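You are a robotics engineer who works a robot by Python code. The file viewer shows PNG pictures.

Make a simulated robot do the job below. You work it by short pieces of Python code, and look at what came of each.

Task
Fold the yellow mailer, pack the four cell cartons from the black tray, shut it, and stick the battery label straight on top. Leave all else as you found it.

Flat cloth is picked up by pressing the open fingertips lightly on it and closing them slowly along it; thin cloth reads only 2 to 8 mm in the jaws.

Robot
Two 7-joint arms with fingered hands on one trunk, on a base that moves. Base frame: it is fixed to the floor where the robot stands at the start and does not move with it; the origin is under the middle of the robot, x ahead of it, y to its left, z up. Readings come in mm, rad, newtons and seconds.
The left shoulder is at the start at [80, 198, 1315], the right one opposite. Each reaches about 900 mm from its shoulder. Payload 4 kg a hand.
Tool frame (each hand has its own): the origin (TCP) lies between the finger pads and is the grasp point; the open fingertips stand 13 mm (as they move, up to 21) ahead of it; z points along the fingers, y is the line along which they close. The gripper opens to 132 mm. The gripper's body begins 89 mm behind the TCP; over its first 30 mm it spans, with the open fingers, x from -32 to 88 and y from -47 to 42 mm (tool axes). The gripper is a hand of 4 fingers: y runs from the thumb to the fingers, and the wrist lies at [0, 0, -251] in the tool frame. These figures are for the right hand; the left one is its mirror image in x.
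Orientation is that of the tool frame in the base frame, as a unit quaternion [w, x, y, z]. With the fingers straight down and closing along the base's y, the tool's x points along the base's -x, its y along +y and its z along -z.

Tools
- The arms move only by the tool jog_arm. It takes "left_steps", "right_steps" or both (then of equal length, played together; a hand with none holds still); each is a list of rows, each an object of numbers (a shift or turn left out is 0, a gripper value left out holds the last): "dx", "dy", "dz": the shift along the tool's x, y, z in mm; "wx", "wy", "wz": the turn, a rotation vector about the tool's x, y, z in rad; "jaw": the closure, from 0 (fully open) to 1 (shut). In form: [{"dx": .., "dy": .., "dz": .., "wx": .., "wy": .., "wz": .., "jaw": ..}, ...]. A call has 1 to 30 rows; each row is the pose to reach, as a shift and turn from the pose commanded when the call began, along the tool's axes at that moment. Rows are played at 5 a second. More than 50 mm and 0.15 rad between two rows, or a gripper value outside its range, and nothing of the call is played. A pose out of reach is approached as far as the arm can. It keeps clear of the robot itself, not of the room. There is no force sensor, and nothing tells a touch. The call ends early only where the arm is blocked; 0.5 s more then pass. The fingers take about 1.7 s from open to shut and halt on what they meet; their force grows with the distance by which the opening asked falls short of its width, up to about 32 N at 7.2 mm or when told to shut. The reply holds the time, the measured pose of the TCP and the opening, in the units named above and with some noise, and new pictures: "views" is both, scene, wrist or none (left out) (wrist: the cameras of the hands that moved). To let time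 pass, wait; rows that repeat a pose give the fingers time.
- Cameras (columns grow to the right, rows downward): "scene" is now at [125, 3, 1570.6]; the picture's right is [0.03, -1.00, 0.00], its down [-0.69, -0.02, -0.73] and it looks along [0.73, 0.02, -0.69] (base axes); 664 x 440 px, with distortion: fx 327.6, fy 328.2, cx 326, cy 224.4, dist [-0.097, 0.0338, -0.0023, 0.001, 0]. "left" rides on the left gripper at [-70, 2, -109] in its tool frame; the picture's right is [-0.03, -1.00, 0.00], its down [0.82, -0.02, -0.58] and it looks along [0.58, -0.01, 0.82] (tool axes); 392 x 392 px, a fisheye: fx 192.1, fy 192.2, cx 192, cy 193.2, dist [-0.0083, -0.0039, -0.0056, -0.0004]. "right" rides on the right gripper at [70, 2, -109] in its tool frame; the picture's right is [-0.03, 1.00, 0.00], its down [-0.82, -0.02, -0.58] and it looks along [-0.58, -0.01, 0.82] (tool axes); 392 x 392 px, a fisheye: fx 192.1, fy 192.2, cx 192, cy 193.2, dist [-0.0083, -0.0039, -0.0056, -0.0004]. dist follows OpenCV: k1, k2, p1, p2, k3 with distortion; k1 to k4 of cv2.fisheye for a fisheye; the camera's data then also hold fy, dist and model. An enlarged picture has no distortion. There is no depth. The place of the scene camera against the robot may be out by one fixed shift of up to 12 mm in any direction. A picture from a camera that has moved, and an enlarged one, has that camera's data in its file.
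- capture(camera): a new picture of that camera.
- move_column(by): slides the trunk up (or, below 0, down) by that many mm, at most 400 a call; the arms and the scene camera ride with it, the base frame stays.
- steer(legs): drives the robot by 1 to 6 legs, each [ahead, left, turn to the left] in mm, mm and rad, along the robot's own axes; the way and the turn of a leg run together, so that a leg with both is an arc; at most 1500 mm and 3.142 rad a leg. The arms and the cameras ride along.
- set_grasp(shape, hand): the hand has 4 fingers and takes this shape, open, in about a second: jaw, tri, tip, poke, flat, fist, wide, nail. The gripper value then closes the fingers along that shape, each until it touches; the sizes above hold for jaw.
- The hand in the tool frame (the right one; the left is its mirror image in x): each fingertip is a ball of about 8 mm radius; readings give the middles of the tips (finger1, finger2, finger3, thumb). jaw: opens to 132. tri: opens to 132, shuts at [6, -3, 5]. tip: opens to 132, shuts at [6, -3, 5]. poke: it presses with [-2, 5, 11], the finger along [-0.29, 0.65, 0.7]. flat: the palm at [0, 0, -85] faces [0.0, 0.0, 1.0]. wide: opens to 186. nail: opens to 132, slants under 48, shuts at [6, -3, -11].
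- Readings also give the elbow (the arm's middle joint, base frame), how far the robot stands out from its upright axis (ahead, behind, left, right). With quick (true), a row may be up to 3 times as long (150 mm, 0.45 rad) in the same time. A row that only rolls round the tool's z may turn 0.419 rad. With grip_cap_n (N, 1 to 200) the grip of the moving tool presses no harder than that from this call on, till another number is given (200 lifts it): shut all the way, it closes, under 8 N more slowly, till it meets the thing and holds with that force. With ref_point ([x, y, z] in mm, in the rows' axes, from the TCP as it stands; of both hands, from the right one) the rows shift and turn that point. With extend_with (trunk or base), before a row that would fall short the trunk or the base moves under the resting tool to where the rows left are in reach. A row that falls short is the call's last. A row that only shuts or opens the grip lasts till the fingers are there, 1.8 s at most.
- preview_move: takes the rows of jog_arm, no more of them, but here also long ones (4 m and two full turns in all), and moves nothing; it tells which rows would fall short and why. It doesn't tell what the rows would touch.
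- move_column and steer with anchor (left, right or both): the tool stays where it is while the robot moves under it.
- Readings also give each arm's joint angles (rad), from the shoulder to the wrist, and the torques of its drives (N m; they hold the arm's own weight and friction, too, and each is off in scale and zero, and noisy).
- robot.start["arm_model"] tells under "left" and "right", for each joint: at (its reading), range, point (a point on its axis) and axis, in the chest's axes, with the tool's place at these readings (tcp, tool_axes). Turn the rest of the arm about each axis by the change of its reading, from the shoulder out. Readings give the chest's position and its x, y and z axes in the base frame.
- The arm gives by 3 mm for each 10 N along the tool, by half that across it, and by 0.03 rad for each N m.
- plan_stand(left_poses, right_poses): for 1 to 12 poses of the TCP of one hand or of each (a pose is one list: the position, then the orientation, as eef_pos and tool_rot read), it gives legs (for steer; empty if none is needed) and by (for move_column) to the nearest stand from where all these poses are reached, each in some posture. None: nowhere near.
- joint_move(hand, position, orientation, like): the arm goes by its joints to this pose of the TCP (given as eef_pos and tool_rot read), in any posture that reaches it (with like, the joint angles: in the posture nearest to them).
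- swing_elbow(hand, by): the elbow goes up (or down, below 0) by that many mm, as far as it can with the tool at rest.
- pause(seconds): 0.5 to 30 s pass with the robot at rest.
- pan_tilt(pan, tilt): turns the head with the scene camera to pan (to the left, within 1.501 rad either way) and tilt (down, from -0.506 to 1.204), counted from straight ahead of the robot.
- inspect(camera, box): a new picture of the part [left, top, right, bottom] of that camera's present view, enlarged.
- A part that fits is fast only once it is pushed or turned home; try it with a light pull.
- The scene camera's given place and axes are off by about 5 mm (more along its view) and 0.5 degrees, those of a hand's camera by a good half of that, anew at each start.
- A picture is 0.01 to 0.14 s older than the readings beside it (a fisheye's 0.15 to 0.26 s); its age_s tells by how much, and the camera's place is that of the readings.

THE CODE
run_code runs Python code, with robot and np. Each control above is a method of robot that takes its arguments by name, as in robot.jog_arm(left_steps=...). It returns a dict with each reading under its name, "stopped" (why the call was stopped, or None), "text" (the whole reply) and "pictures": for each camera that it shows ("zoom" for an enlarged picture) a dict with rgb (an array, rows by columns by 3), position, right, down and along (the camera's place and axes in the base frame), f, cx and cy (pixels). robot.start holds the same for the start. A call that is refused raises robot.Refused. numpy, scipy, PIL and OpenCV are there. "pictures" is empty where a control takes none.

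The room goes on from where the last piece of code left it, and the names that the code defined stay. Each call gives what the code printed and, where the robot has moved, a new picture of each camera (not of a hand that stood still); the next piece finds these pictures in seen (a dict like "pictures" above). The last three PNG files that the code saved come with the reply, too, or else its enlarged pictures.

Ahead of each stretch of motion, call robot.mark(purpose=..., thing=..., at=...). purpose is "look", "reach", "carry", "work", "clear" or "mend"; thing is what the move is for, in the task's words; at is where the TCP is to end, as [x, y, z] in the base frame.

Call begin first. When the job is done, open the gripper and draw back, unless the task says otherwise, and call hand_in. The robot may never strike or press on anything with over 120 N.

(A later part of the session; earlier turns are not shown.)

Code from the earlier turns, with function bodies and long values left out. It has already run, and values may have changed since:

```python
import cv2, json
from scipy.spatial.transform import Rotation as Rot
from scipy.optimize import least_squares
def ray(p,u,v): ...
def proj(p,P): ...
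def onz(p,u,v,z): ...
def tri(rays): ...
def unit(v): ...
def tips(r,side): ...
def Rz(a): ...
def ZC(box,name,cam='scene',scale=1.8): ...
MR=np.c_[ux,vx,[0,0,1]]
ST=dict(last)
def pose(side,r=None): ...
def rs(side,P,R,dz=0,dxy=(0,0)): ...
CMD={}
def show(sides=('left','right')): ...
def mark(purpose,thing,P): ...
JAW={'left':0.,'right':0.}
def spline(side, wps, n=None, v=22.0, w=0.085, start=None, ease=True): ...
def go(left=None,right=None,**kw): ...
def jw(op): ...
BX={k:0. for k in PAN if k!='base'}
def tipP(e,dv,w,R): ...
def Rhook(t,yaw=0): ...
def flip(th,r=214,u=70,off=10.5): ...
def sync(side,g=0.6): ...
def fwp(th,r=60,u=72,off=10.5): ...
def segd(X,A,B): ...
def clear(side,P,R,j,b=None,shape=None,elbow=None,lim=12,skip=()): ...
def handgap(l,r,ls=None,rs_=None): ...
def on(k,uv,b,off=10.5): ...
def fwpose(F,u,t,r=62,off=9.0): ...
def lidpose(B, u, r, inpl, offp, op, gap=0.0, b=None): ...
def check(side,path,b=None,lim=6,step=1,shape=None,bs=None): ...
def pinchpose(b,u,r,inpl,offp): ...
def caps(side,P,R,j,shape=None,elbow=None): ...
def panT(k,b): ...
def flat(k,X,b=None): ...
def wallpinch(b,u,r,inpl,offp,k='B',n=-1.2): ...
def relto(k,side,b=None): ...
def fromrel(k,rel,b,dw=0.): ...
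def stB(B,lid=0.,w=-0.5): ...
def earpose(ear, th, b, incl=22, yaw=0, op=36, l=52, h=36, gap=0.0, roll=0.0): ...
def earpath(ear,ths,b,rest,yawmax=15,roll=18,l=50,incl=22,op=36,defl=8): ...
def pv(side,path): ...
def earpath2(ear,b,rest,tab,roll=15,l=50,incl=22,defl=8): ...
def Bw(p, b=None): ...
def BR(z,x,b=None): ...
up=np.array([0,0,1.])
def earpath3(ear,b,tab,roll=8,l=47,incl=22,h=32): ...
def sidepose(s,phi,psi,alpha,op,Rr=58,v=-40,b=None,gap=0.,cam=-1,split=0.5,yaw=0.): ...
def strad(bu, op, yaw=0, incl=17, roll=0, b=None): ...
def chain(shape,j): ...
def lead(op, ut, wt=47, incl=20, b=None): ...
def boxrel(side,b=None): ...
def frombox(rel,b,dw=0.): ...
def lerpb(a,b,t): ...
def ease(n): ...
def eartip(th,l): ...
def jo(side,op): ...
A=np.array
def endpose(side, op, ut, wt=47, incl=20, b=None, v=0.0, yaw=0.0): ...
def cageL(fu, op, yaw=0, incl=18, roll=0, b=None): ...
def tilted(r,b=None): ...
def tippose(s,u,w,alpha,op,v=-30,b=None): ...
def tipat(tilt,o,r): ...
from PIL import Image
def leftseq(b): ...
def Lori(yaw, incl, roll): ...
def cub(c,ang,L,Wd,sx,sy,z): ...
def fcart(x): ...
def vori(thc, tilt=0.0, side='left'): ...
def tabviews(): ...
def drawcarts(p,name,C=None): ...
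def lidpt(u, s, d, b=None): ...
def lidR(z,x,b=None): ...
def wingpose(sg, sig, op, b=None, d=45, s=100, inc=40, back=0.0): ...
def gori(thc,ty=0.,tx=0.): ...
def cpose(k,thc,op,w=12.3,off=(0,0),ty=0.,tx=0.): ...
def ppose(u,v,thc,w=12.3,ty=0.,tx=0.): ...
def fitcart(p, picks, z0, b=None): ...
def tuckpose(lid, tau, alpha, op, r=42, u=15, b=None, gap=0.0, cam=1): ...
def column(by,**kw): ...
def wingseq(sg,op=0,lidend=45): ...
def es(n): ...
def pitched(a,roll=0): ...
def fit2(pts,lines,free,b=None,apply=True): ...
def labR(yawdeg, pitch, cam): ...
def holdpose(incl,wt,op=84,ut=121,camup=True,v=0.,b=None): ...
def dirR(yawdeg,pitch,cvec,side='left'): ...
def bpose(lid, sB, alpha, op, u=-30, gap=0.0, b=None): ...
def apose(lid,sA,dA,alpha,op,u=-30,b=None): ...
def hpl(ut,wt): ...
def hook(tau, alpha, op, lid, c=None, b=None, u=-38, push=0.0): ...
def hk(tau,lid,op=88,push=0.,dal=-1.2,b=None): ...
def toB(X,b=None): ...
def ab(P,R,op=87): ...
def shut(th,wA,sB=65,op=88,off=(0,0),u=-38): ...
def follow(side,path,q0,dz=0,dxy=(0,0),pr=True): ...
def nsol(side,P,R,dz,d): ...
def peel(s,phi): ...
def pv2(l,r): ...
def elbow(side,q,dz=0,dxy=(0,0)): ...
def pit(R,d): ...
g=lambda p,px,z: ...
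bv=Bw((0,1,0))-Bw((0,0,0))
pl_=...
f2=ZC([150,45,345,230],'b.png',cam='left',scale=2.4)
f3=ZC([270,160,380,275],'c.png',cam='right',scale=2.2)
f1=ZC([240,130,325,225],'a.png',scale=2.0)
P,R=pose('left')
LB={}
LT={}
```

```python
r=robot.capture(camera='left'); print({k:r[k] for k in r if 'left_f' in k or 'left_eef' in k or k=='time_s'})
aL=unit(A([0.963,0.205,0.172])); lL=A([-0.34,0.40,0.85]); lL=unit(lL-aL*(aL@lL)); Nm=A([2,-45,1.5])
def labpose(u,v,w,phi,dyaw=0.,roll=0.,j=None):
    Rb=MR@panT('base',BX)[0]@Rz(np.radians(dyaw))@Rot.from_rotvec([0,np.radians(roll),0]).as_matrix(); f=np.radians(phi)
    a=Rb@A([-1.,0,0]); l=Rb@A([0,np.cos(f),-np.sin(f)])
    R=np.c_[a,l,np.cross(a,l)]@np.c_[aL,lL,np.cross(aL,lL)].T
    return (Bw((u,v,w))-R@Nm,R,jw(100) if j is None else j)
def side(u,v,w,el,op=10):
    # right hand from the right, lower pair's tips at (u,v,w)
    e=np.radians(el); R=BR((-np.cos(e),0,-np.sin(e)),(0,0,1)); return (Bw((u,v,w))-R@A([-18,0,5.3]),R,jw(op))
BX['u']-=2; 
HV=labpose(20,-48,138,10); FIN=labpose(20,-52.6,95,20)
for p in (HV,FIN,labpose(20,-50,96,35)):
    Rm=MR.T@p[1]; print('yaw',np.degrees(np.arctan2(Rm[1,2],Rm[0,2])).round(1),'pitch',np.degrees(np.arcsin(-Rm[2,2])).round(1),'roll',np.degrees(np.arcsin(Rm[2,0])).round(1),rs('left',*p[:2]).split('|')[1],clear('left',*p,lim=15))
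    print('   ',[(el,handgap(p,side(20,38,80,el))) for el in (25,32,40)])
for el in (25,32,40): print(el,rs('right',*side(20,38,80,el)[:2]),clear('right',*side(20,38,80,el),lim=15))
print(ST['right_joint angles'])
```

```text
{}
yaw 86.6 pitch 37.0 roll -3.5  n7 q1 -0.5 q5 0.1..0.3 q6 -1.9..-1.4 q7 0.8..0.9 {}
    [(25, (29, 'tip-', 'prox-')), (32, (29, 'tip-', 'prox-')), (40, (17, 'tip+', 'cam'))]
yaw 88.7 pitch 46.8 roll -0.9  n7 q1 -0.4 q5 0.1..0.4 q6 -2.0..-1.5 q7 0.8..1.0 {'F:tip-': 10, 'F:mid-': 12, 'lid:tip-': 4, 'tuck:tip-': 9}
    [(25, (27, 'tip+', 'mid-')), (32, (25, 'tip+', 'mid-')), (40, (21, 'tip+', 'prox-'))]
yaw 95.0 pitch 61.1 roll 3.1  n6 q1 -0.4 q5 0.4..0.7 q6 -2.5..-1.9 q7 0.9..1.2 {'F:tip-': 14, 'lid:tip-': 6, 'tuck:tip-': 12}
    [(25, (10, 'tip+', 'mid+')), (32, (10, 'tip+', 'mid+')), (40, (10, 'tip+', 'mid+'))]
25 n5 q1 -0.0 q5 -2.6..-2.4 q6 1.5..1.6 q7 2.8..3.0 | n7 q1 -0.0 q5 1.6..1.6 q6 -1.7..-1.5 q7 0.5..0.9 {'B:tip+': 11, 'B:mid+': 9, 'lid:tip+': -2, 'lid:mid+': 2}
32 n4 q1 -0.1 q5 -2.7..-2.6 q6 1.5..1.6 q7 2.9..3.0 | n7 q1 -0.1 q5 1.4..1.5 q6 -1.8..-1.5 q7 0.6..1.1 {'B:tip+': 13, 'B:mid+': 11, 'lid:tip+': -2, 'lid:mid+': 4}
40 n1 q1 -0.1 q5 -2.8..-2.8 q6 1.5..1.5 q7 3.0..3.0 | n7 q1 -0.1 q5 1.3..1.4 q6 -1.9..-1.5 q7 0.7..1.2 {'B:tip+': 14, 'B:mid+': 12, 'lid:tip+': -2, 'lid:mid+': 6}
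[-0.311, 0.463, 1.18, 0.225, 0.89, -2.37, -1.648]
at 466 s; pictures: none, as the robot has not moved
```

```python
def side(u,v,w,el,op=10):
    e=np.radians(el); R=BR((-np.cos(e),0,-np.sin(e)),(0,0,-1)); return (Bw((u,v,w))-R@A([18,0,5.3]),R,jw(op))
for el in (38,45,52):
    for u in (20,34):
        s=side(u,38,80,el); print(el,u,rs('right',*s[:2]).split('|')[1],clear('right',*s,lim=20,skip=('lid','B')),[handgap(p,s) for p in (FIN,labpose(20,-50,96,32))])
CMD['left']=pose('left'); P,R=CMD['left']
pl_=spline('left',[(P+up*24+bv*6,R,None),labpose(0,-100,146,6,dyaw=-4),HV],n=14)
SB=side(98,38,128,45)
pr_=spline('right',[SB],n=12)
print(pv2(pl_,pr_+[pr_[-1]]*2),min(handgap(a,b) for a,b in zip(pl_,pr_+[pr_[-1]]*2)))
for p in pl_[::2]+[pl_[-1]]: print([toB(p[0]+p[1]@LT[k]).round().tolist() for k in('FL','FR')])
```

```text
38 20  n7 q1 -0.1 q5 1.3..1.4 q6 -1.9..-1.5 q7 -2.4..-1.9 {} [(22, 'tip+', 'prox+'), (15, 'tip+', 'mid-')]
38 34  n7 q1 -0.1 q5 1.3..1.5 q6 -1.9..-1.6 q7 -2.4..-1.9 {} [(27, 'tip+', 'mid+'), (17, 'tip+', 'mid-')]
45 20  n8 q1 -0.1 q5 1.2..1.4 q6 -2.0..-1.5 q7 -2.3..-1.8 {} [(17, 'tip+', 'prox+'), (15, 'tip+', 'mid-')]
45 34  n8 q1 -0.1 q5 1.2..1.4 q6 -2.1..-1.6 q7 -2.4..-1.8 {} [(25, 'tip+', 'mid+'), (17, 'tip+', 'mid-')]
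52 20  n7 q1 -0.2 q5 1.1..1.3 q6 -2.1..-1.6 q7 -2.2..-1.7 {} [(8, 'mid+', 'prox+'), (4, 'prox+', 'palm')]
52 34  n7 q1 -0.2 q5 1.1..1.3 q6 -2.1..-1.7 q7 -2.2..-1.7 {} [(19, 'mid+', 'prox+'), (16, 'tip+', 'mid-')]
every row is in reach
 (66, 'tip-', 'mid+')
[[-50.0, -35.0, 83.0], [25.0, -52.0, 79.0]]
[[-50.0, -31.0, 98.0], [25.0, -47.0, 94.0]]
[[-42.0, -21.0, 96.0], [33.0, -36.0, 96.0]]
[[-27.0, -3.0, 92.0], [49.0, -16.0, 96.0]]
[[-17.0, 14.0, 88.0], [59.0, 3.0, 94.0]]
[[-12.0, 31.0, 83.0], [64.0, 23.0, 89.0]]
[[-9.0, 45.0, 77.0], [67.0, 38.0, 84.0]]
[[-8.0, 51.0, 74.0], [69.0, 44.0, 81.0]]
at 466 s; pictures: scene
```

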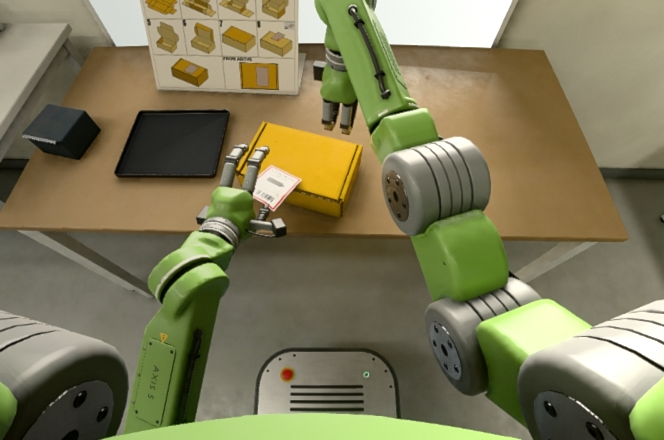

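```python
HV=labpose(17,-50,152,7,dyaw=2)
pl_=spline('left',[(P+up*26+bv*5,R,None),labpose(-5,-104,154,4,dyaw=-3),HV],n=14)
print(pv('left',pl_),[toB(HV[0]+HV[1]@LT[k]).round().tolist() for k in('FL','FR')])
mark('mend','battery label: bring it back over its spot',HV[0])
go(left=pl_,right=pr_); show(); print(ST['left_fingertips'])
f1=ZC([255,105,365,205],'a.png',scale=2.0)
f2=ZC([170,50,340,230],'b.png',cam='left',scale=2.4)
f3=ZC([90,90,340,300],'c.png',cam='right',scale=2.4)
```

```text
every row is in reach [[-14.0, 51.0, 94.0], [62.0, 47.0, 100.0]]
left tcp [-192.6   70.5  193.3] err [1.5 0.2 3.2] rot [-1. -1. -3.] open 100.6 q [-0.48, -0.61, 1.12, 1.75, 0.12, -1.6, 0.9] tq [-0.22, 5.66, 15.44, 6.01, -0.21, 0.81, 0.01]
   tips [[-178.3, 108.0, 239.1], [-213.9, 106.5, 237.2], [-206.4, 42.5, 141.7], [-169.4, 42.5, 144.7]]
right tcp [-101.   111.8  143.1] err [-1.5  0.5 -1.4] rot [-1.  3. -3.] open 10.8 q [0.02, -0.21, 1.5, 0.6, 1.4, -1.97, -2.07] tq [0.24, 11.76, 10.77, 5.77, 0.54, 0.57, 0.04]
   tips [[-95.5, 96.5, 126.7], [-119.6, 103.6, 152.4], [-112.8, 128.8, 152.0], [-87.8, 121.1, 126.2]]
[[-18.4, 57.8, 5.7], [17.3, 58.0, 4.5], [18.2, -57.2, 5.4], [-18.9, -57.5, 4.8]]
at 470 s; pictures: scene, right, left, a.png, b.png, c.png
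```

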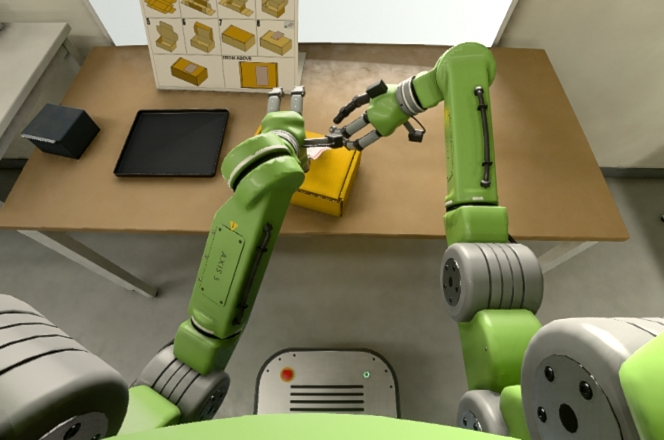

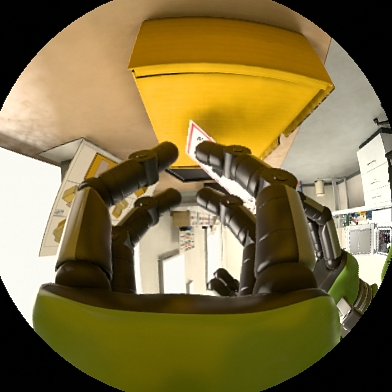

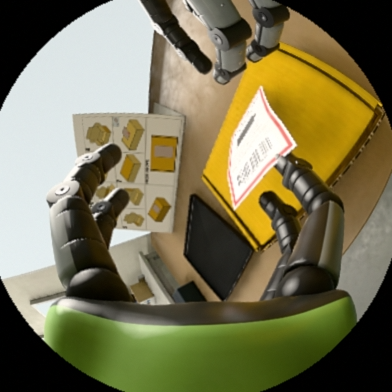

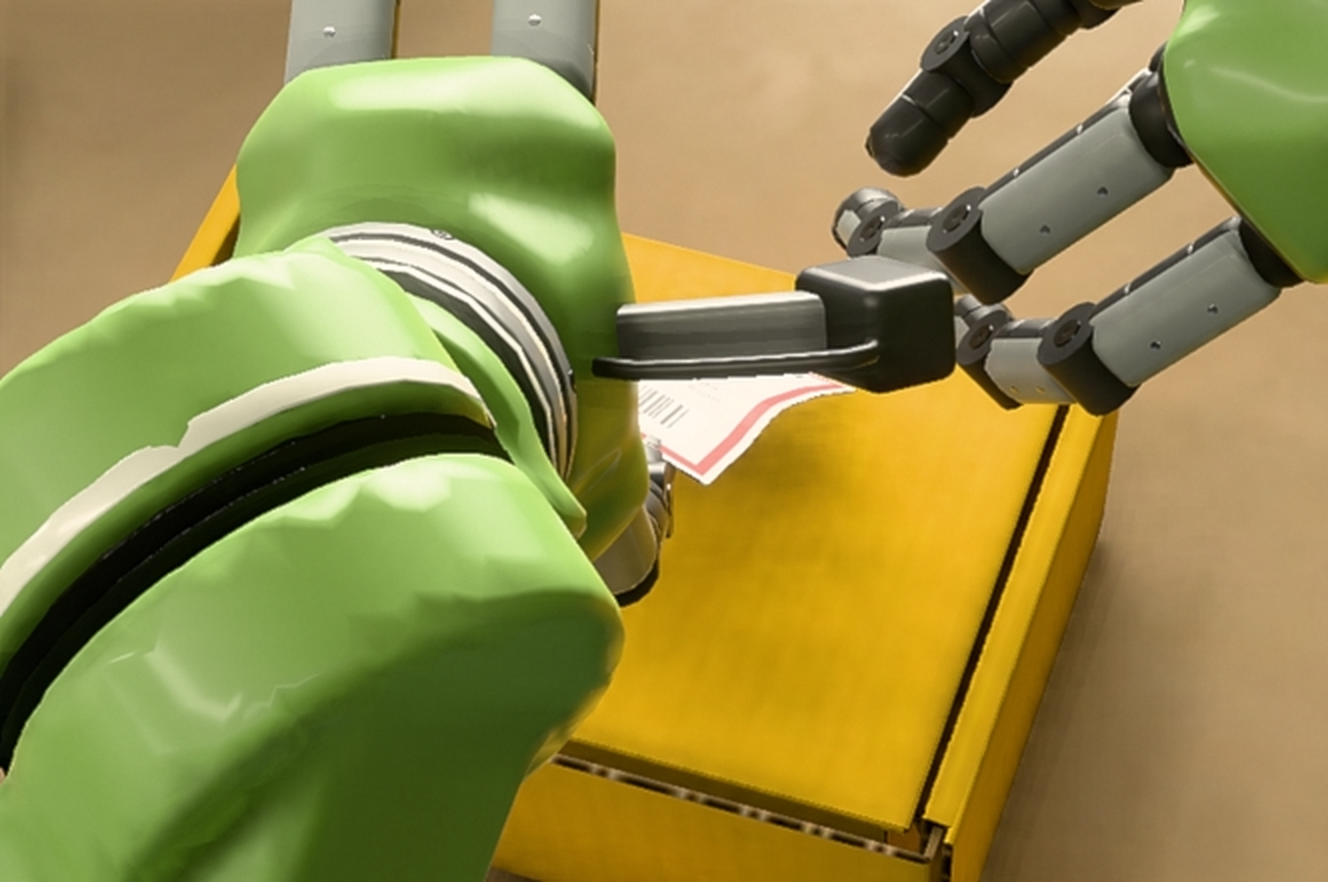

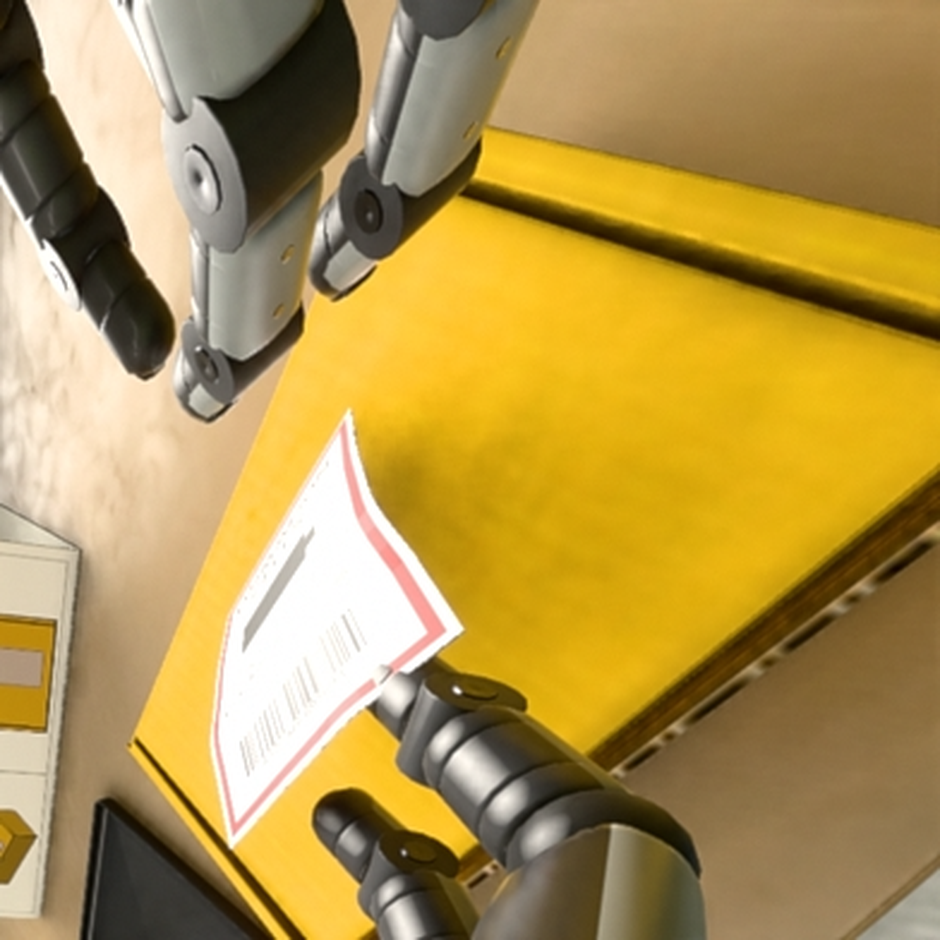

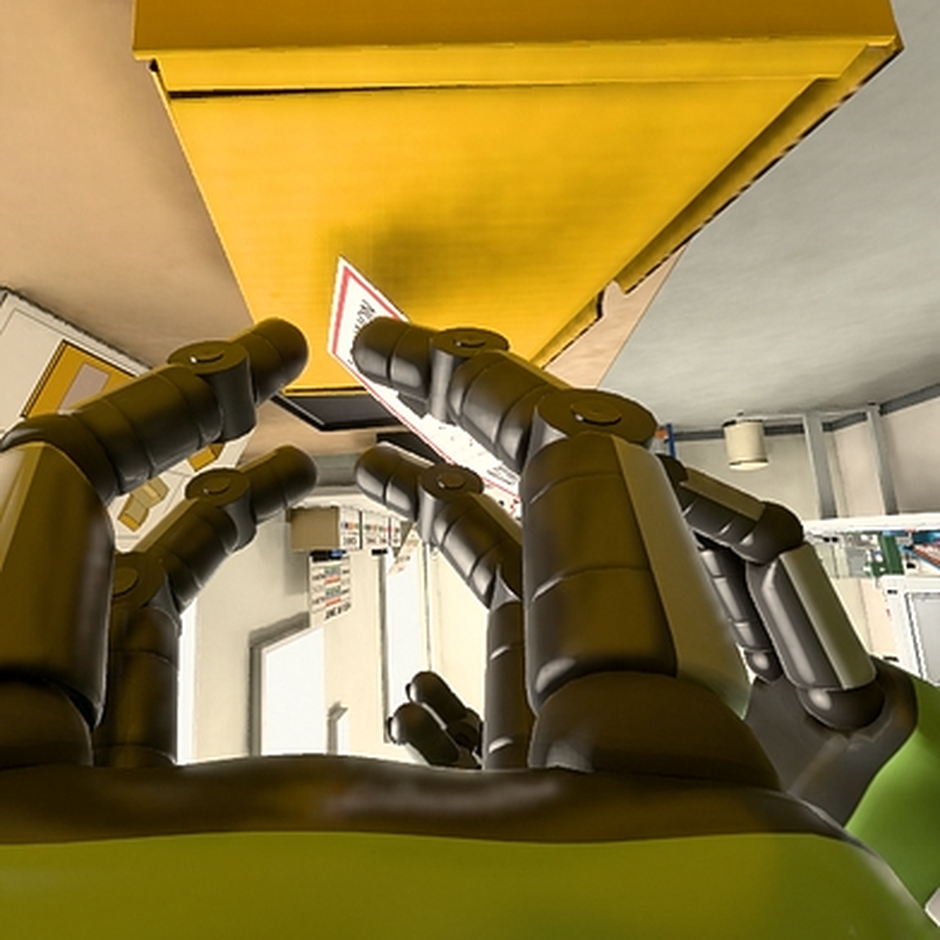

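```python
f2b=ZC([195,75,310,220],'a.png',cam='left',scale=2.6)
P,R=pose('left')
for k,rl in [('FL',[(f2,228,612),(f3,329,357)]),('FR',[(f1,857,391),(f2,350,409),(f3,340,254)]),('FR2',[(f2,350,409),(f3,340,254)]),('NR',[(f1,708,484),(f2,465,630)]),('lidBL',[(f2,136,738),(f3,284,388)]),('lidFR',[(f1,909,830),(f3,812,80)]),('lidBR',[(f2,457,198),(f3,170,98)])]:
    X,e=tri([ray(*r) for r in rl]); LB[k]=X; print(k,'box',toB(X).round(1),e,'tool',((X-P)@R).round(1))
print('scene lid',g(f1,(909,830),68),g(f1,(575,738),68),g(f1,(630,237),72.8),g(f1,(790,273),72.8))
print('left lid',g(f2,(136,738),72.8),g(f2,(300,340),72.8),g(f2,(457,198),72.8),g(f2,(935,340),69.5),g(f2,(590,750),68),g(f2,(935,465),68))
print('right lid',g(f3,(170,98),72.8),g(f3,(260,320),72.8),g(f3,(812,80),68),g(f3,(530,362),68))
```

```text
FL box [-3.9 41.2 91.4] [0.0, 0.0] tool [  2.1 -45.4 114.6]
FR box [65.6 34.4 84.6] [1.9, 2.0, 0.3] tool [-61.8 -70.   99.2]
FR2 box [67.5 34.5 85.9] [0.4, 0.4] tool [-63.7 -69.3  98.2]
NR box [ 56.5 -53.2 149.1] [1.4, 1.4] tool [-32.8 -60.5  -5.6]
lidBL box [-106.9   76.    73.3] [1.3, 1.3] tool [ 91.8 -19.2 173. ]
lidFR box [109.  -76.7  70.1] [1.1, 1.1] tool [ -70.1 -149.6    9.5]
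lidBR box [112.1  63.   64. ] [11.6, 11.6] tool [-112.8  -82.5  124.7]
scene lid [109.6 -76.2  68. ] [ 25.6 -74.7  68. ] [-10.5  74.6  72.8] [33.5 75.1 72.8]
left lid [-108.6   78.1   72.8] [74.9 74.8 72.8] [113.5  43.   72.8] [112.  -60.2  69.5] [ 23.9 -74.2  68. ] [ 97.6 -75.2  68. ]
right lid [111.8  71.4  72.8] [-4.2 72.1 72.8] [105.6 -78.9  68. ] [-82.6 -76.3  68. ]
at 470 s; pictures: a.png
```

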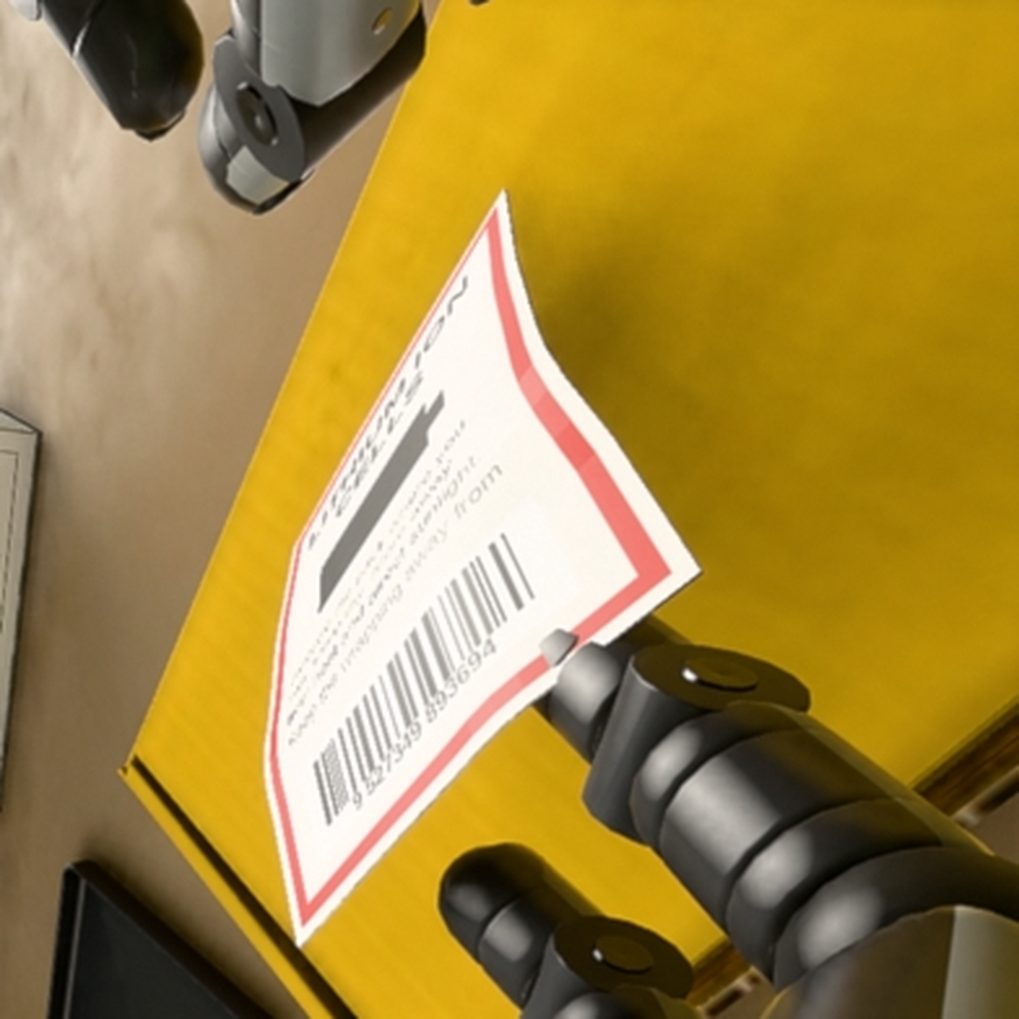

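```python
def labpts(x):
    # x: near-mid u,v,w (box), yaw, roll, three slopes, roll of near right piece
    Q=Rz(np.radians(x[3]))@Rot.from_rotvec([0,np.radians(x[4]),0]).as_matrix(); p=[np.zeros(3)]
    for s in x[5:8]: p.append(p[-1]+38*A([0,np.cos(np.radians(s)),-np.sin(np.radians(s))]))
    ex=A([1.,0,0]); s=np.radians(x[5]); n=A([0,np.sin(s),np.cos(s)]); r=np.radians(x[8]); h=37.6
    D={'NL':p[0]-h*ex,'L1':p[1]-h*ex,'L2':p[2]-h*ex,'FL':p[3]-h*ex,'FR':p[3]+h*ex,'R2':p[2]+h*ex,'NR':p[0]+h/3*ex+2*h/3*(ex*np.cos(r)-n*np.sin(r)),'R1':p[1]+h/3*ex+2*h/3*(ex*np.cos(r/2)-n*np.sin(r/2))}
    return {k:x[:3]+Q@v for k,v in D.items()},Q
def labfit(obs,x0,lines=()):
    def f(x):
        D,_=labpts(x); r=[]
        for p,k,px,wt in obs:
            o,d=ray(p,*px); d=d/np.linalg.norm(d); X=Bw(D[k]); r+=list(wt*np.cross(X-o,d))
        return np.r_[r,(x-x0)*0.01]
    s=least_squares(f,x0); print(s.x.round(1),'res',np.linalg.norm(s.fun[:-9].reshape(-1,3),axis=1).round(1).tolist()); return s.x
BX['yaw']=-16.4; BX['u']+=1; BX['v']-=0.5
obs=[(f2b,'FR',(503,188),1),(f2b,'FL',(293,545),1),(f2b,'NL',(298,944),1),(f2b,'NR',(702,573),1),(f2b,'L1',(265,765),.3),(f2b,'R1',(614,433),.3),(f2b,'R2',(541,336),.3),(f3,'FR',(340,254),.7),(f3,'FL',(329,357),.7),(f1,'NR',(708,484),.7),(f1,'FR',(857,391),.4)]
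x=labfit(obs,A([17,-50,155,0,0,10,40,45,20.])); D,Q=labpts(x); print({k:v.round(1).tolist() for k,v in D.items()})
Rb=MR@panT('base',BX)[0]; a2=R.T@Rb@(Q@A([-1.,0,0])); s=np.radians(x[5]); l2=R.T@Rb@(Q@A([0,np.cos(s),-np.sin(s)])); N2=(Bw(x[:3])-P)@R
print(a2.round(3),aL.round(3),l2.round(3),lL.round(3),N2.round(1),Nm)
im=f2b['rgb'].copy()
for k,v in D.items(): cv2.circle(im,tuple(np.round(proj(f2b,Bw(v))[0]).astype(int)),5,(0,0,255),2)
Image.fromarray(im).save('a.png')
```

```text
[ 21.  -47.6 157.1  -6.1   1.6  34.5  55.   26.7  11.3] res [0.7, 0.7, 0.8, 0.9, 0.9, 2.0, 2.2, 0.6, 1.6, 1.5, 1.4]
{'NL': [-16.4, -43.6, 158.2], 'L1': [-13.6, -12.4, 136.6], 'L2': [-12.1, 9.4, 105.5], 'FL': [-9.0, 43.2, 88.5], 'FR': [65.8, 35.2, 86.4], 'R2': [62.6, 1.4, 103.5], 'NR': [57.5, -54.3, 152.1], 'R1': [60.8, -21.8, 132.6]}
[0.9 0.3 0.3] [1.  0.2 0.2] [-0.3 -0.1  1. ] [-0.2  0.4  0.9] [ -1.6 -43.4   0.9] [  2.  -45.    1.5]
at 470 s; pictures: a.png
```

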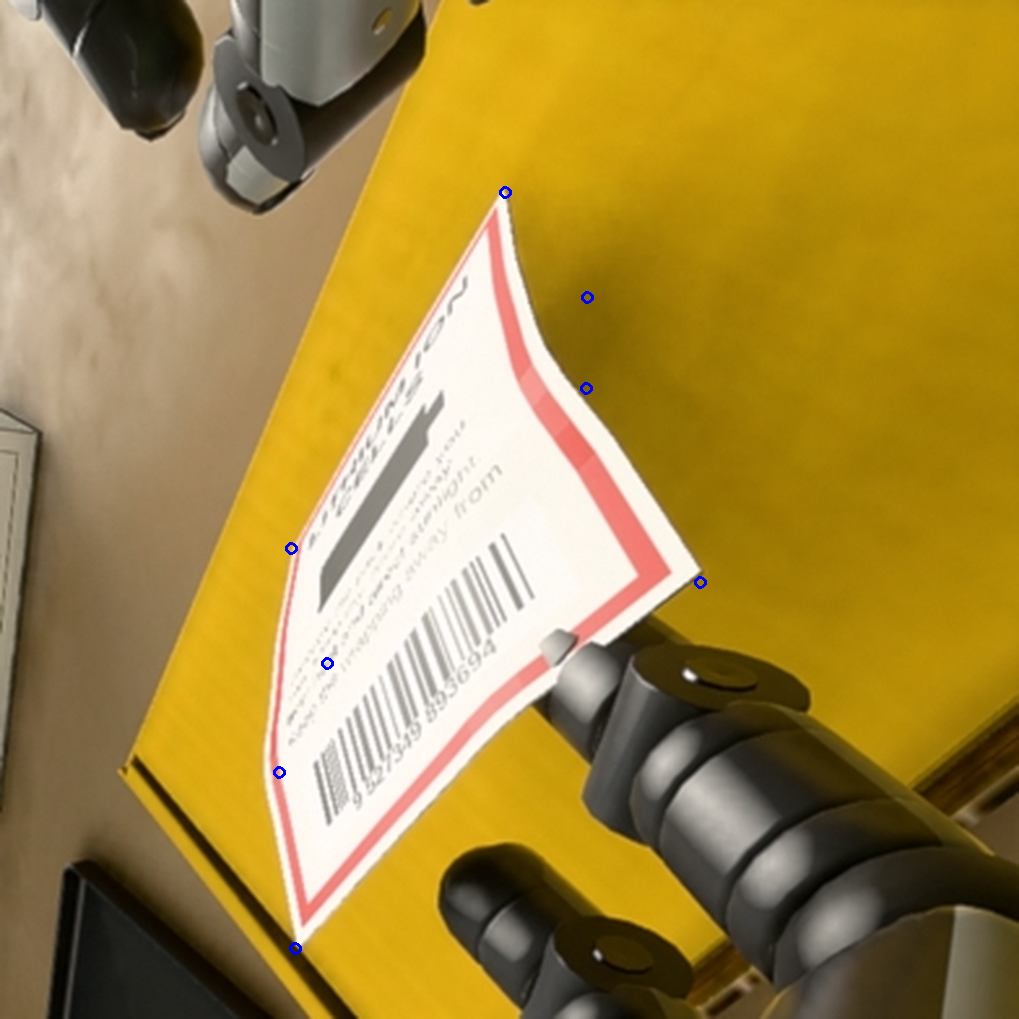

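```python
CMD['left']=pose('left'); P,R=CMD['left']; N2=(Bw(x[:3])-P)@R
bv=Bw((0,1,0))-Bw((0,0,0)); bu=Bw((1,0,0))-Bw((0,0,0))
R2=Rz(np.radians(6.0))@R
def nm(u,v,w,R_=None):
    R_=R2 if R_ is None else R_; return (Bw((u,v,w))-R_@N2,R_,jw(100))
pl_=spline('left',[nm(20,-36,152),nm(20,-31,142),nm(20,-41,125),nm(20,-48,110),nm(20,-51.7,99.5)],n=14)
print(pv('left',pl_),min(handgap(a,(*CMD['right'],JAW['right'])) for a in pl_)); check('left',pl_[-1:],lim=10)
mark('mend','battery label: lay it on its spot',pl_[-1][0])
go(left=pl_); show(('left',)); print(toB(tips(ST,'left')).round(1).tolist())
f1=ZC([275,125,355,200],'a.png',scale=2.0)
f2=ZC([150,30,340,230],'b.png',cam='left',scale=2.6)
f3=ZC([140,90,300,230],'c.png',cam='right',scale=2.6)
```

```text
every row is in reach (52, 'tip-', 'tip+')
   left 0 {'F:tip-': 8, 'F:mid-': 8, 'lid:tip-': 4, 'tuck:tip-': 9}
left tcp [-198.    66.2  133.8] err [-0.9 -0.  -1.9] rot [-2. -0.  3.] open 100.6 q [-0.55, -0.63, 1.01, 1.71, -0.08, -1.48, 1.06] tq [-0.65, 5.91, 15.3, 6.22, -0.46, 0.48, -0.02]
   tips [[-187.8, 105.1, 179.5], [-223.1, 99.8, 177.6], [-208.8, 36.7, 82.3], [-172.7, 39.6, 84.7]]
[[4.5, 8.2, 179.5], [-27.8, -6.8, 177.6], [3.7, -63.3, 82.3], [37.5, -50.3, 84.7]]
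at 474 s; pictures: scene, left, a.png, b.png, c.png
```

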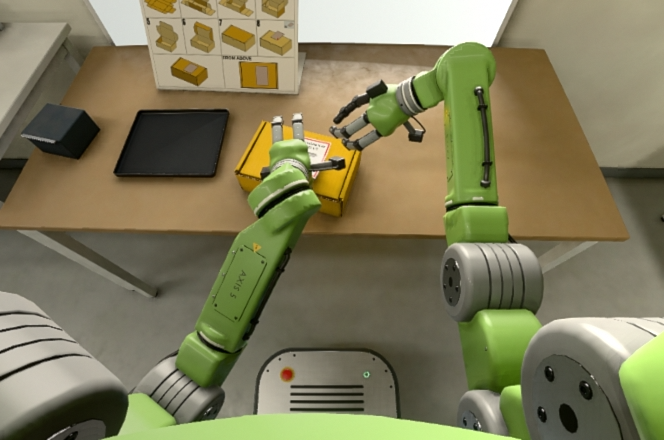

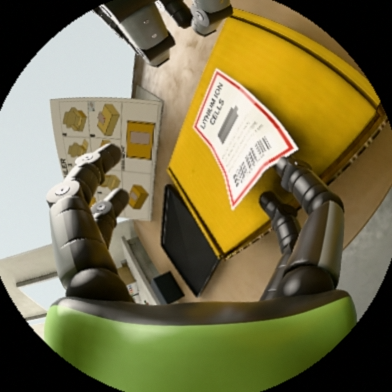

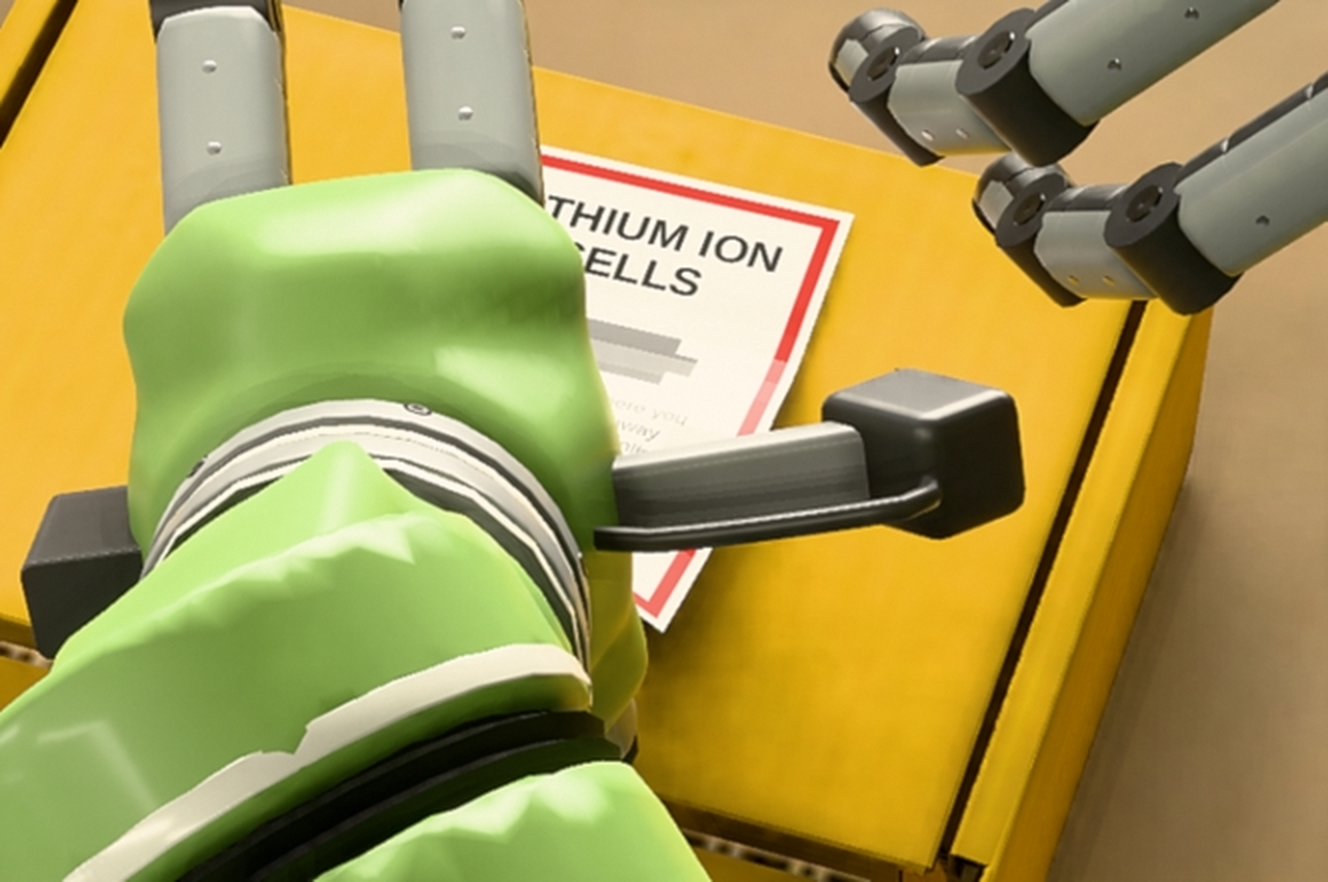

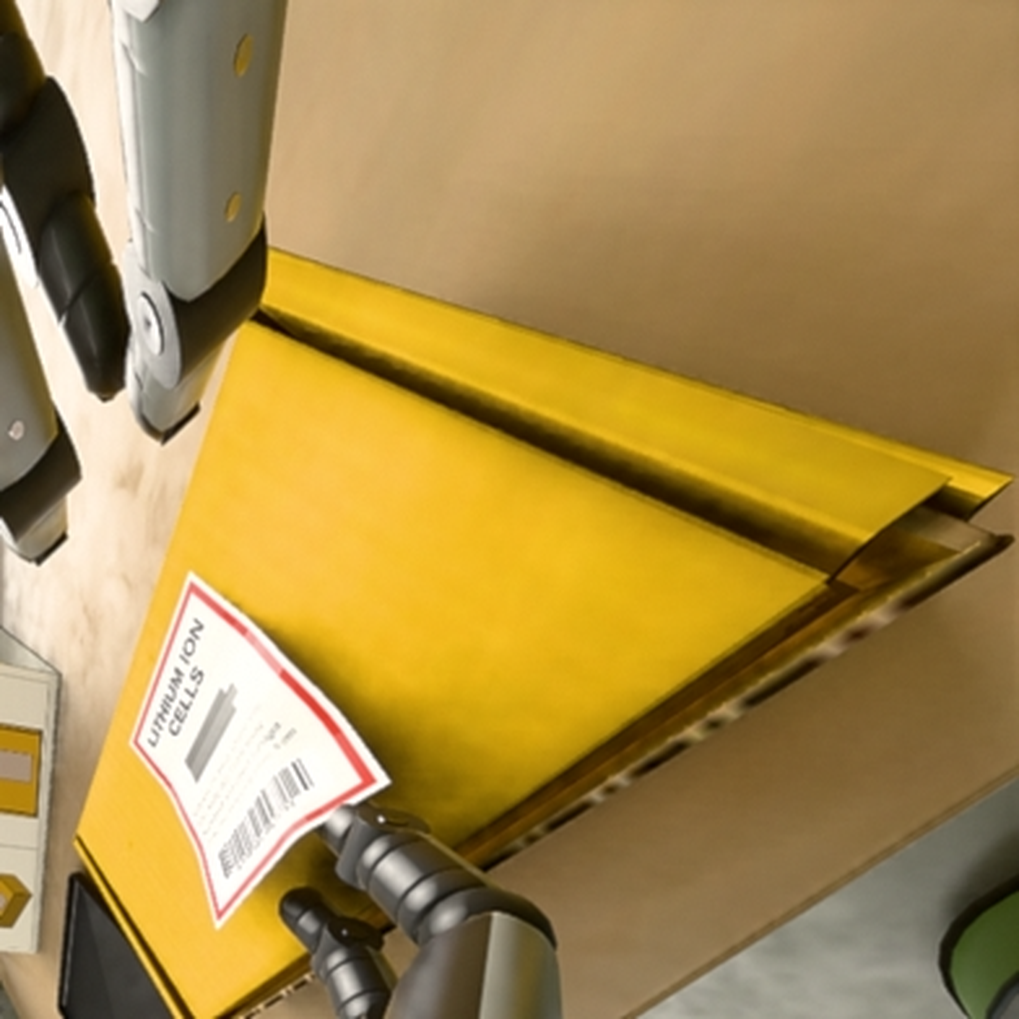

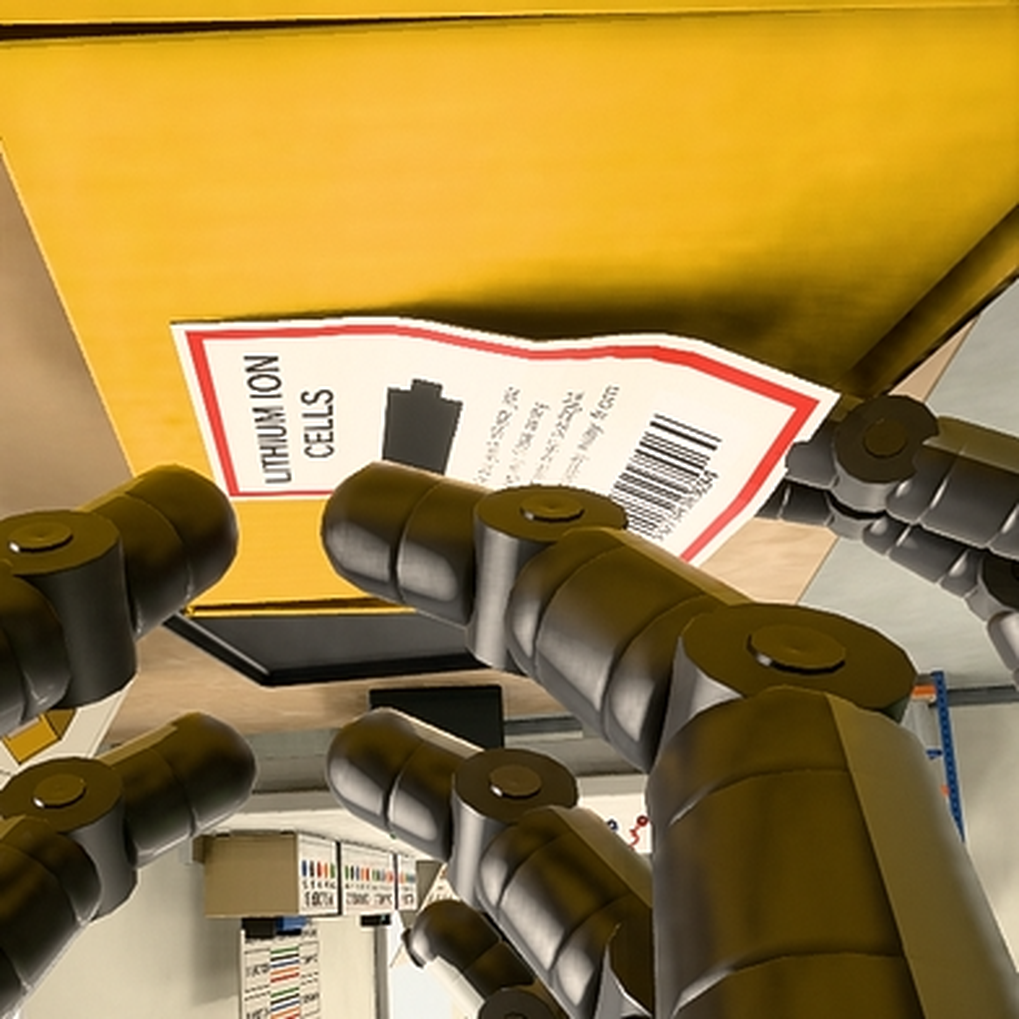

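```python
def ang(a,b): return round(float(np.degrees(np.arctan2(b[1]-a[1],b[0]-a[0]))),2)
a,b=g(f1,(543,146),72.4),g(f1,(855,214),72.4); c,d=g(f1,(284,5),72.8),g(f1,(975,175),72.8); e_,f_=g(f1,(670,801),68),g(f1,(930,866),68); h_=g(f1,(1133,302),72)
print('scene label far',a,b,ang(a,b),'lid back',c,d,ang(c,d),'front',e_,f_,ang(e_,f_),'right',h_,ang(f_,h_),'left',g(f1,(70,0),72),g(f1,(0,150),71))
a,b=g(f2,(130,748),72.4),g(f2,(189,571),72.4); c,d=g(f2,(78,836),72.8),g(f2,(243,322),72.8); f_=g(f2,(826,581),68)
print('left label far',a,b,ang(a,b),'lid back',c,d,ang(c,d),'FR',f_,ang(f_,d))
a,b=g(f3,(223,500),72.4),g(f3,(170,324),72.4); c,d=g(f3,(133,476),72.8),g(f3,(1,142),72.8); r2=g(f3,(378,317),71.5)
print('right label far',a,b,ang(a,b),'lid back',c,d,ang(c,d),'side',ang(r2,b),'lid side',ang(g(f3,(780,12),68.7),g(f3,(5,41),72.4)))
for k,rl in [('NR',[(f1,663,633),(f2,391,783),(f3,839,394)]),('FR',[(f1,855,214),(f2,189,571),(f3,170,324)]),('FL',[(f2,130,748),(f3,223,500)])]:
    X,e=tri([ray(*r) for r in rl]); print(k,'box',toB(X).round(1),e)
```

```text
scene label far [-9.2 57.2 72.4] [53.6 59.2 72.4] 1.82 lid back [-70.2  75.7  72.8] [73.  75.  72.8] -0.28 front [ 60.8 -75.1  68. ] [108.8 -74.1  68. ] 1.19 right [110.2  54.9  72. ] 89.38 left [-111.8   64.8   72. ] [-110.4   25.6   71. ]
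left label far [-24.   57.2  72.4] [55.  60.3 72.4] 2.25 lid back [-113.    76.2   72.8] [111.9  74.1  72.8] -0.53 FR [110.5 -76.7  68. ] 89.47
right label far [-25.2  55.5  72.4] [51.2 57.8 72.4] 1.72 lid back [-9.1 75.3 72.8] [94.2 74.  72.8] -0.72 side 88.59 lid side 88.4
NR box [ 54.4 -56.3  90.3] [0.8, 1.1, 0.4]
FR box [55.  57.3 74.9] [0.8, 0.8, 0.1]
FL box [-22.5  55.4  73.8] [0.2, 0.2]
at 474 s; pictures: none, as the robot has not moved
```

```python
R3=Rz(np.radians(-2.2))@R2
pl_=spline('left',[nm(21.3,-52.2,100.3,R3)],n=3)
pr_=spline('right',[side(50,38,112,45),side(30,38,94,45)],n=8)
print(pv2(pl_+[pl_[-1]]*5,pr_),min(handgap(pl_[-1],b) for b in pr_),handgap(pl_[-1],side(30,38,74,45)))
mark('mend','battery label: set it straight and hold its far end',pr_[-1][0])
go(left=pl_,right=pr_); show(); tq0=A(ST['right_joint torques'])
f1=ZC([275,125,355,200],'a.png',scale=2.0)
f2=ZC([150,30,340,230],'b.png',cam='left',scale=2.6)
f3=ZC([100,70,330,230],'c.png',cam='right',scale=2.6)
```

```text
every row is in reach
 (23, 'tip+', 'mid+') (37, 'tip+', 'prox+')
left tcp [-196.6   64.1  135.8] err [-1.4 -1.6 -0.7] rot [ 1. -0.  7.] open 101.0 q [-0.54, -0.6, 0.96, 1.76, -0.04, -1.48, 1.01] tq [0.24, 5.4, 14.61, 6.52, -0.49, 0.67, -0.06]
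   tips [[-185.1, 102.5, 181.7], [-220.5, 98.4, 179.8], [-208.3, 35.2, 84.2], [-172.2, 36.9, 86.6]]
right tcp [-164.4  129.3  110.8] err [-0.8  0.2  0.3] rot [-4.  2.  4.] open 10.8 q [-0.12, -0.09, 1.34, 0.58, 1.25, -1.77, -2.11] tq [0.83, 12.89, 11.06, 5.82, 0.64, 0.47, 0.12]
   tips [[-159.0, 113.9, 94.4], [-183.1, 121.2, 120.1], [-176.2, 146.4, 119.7], [-151.2, 138.5, 93.9]]
at 476 s; pictures: scene, right, a.png, b.png, c.png
```

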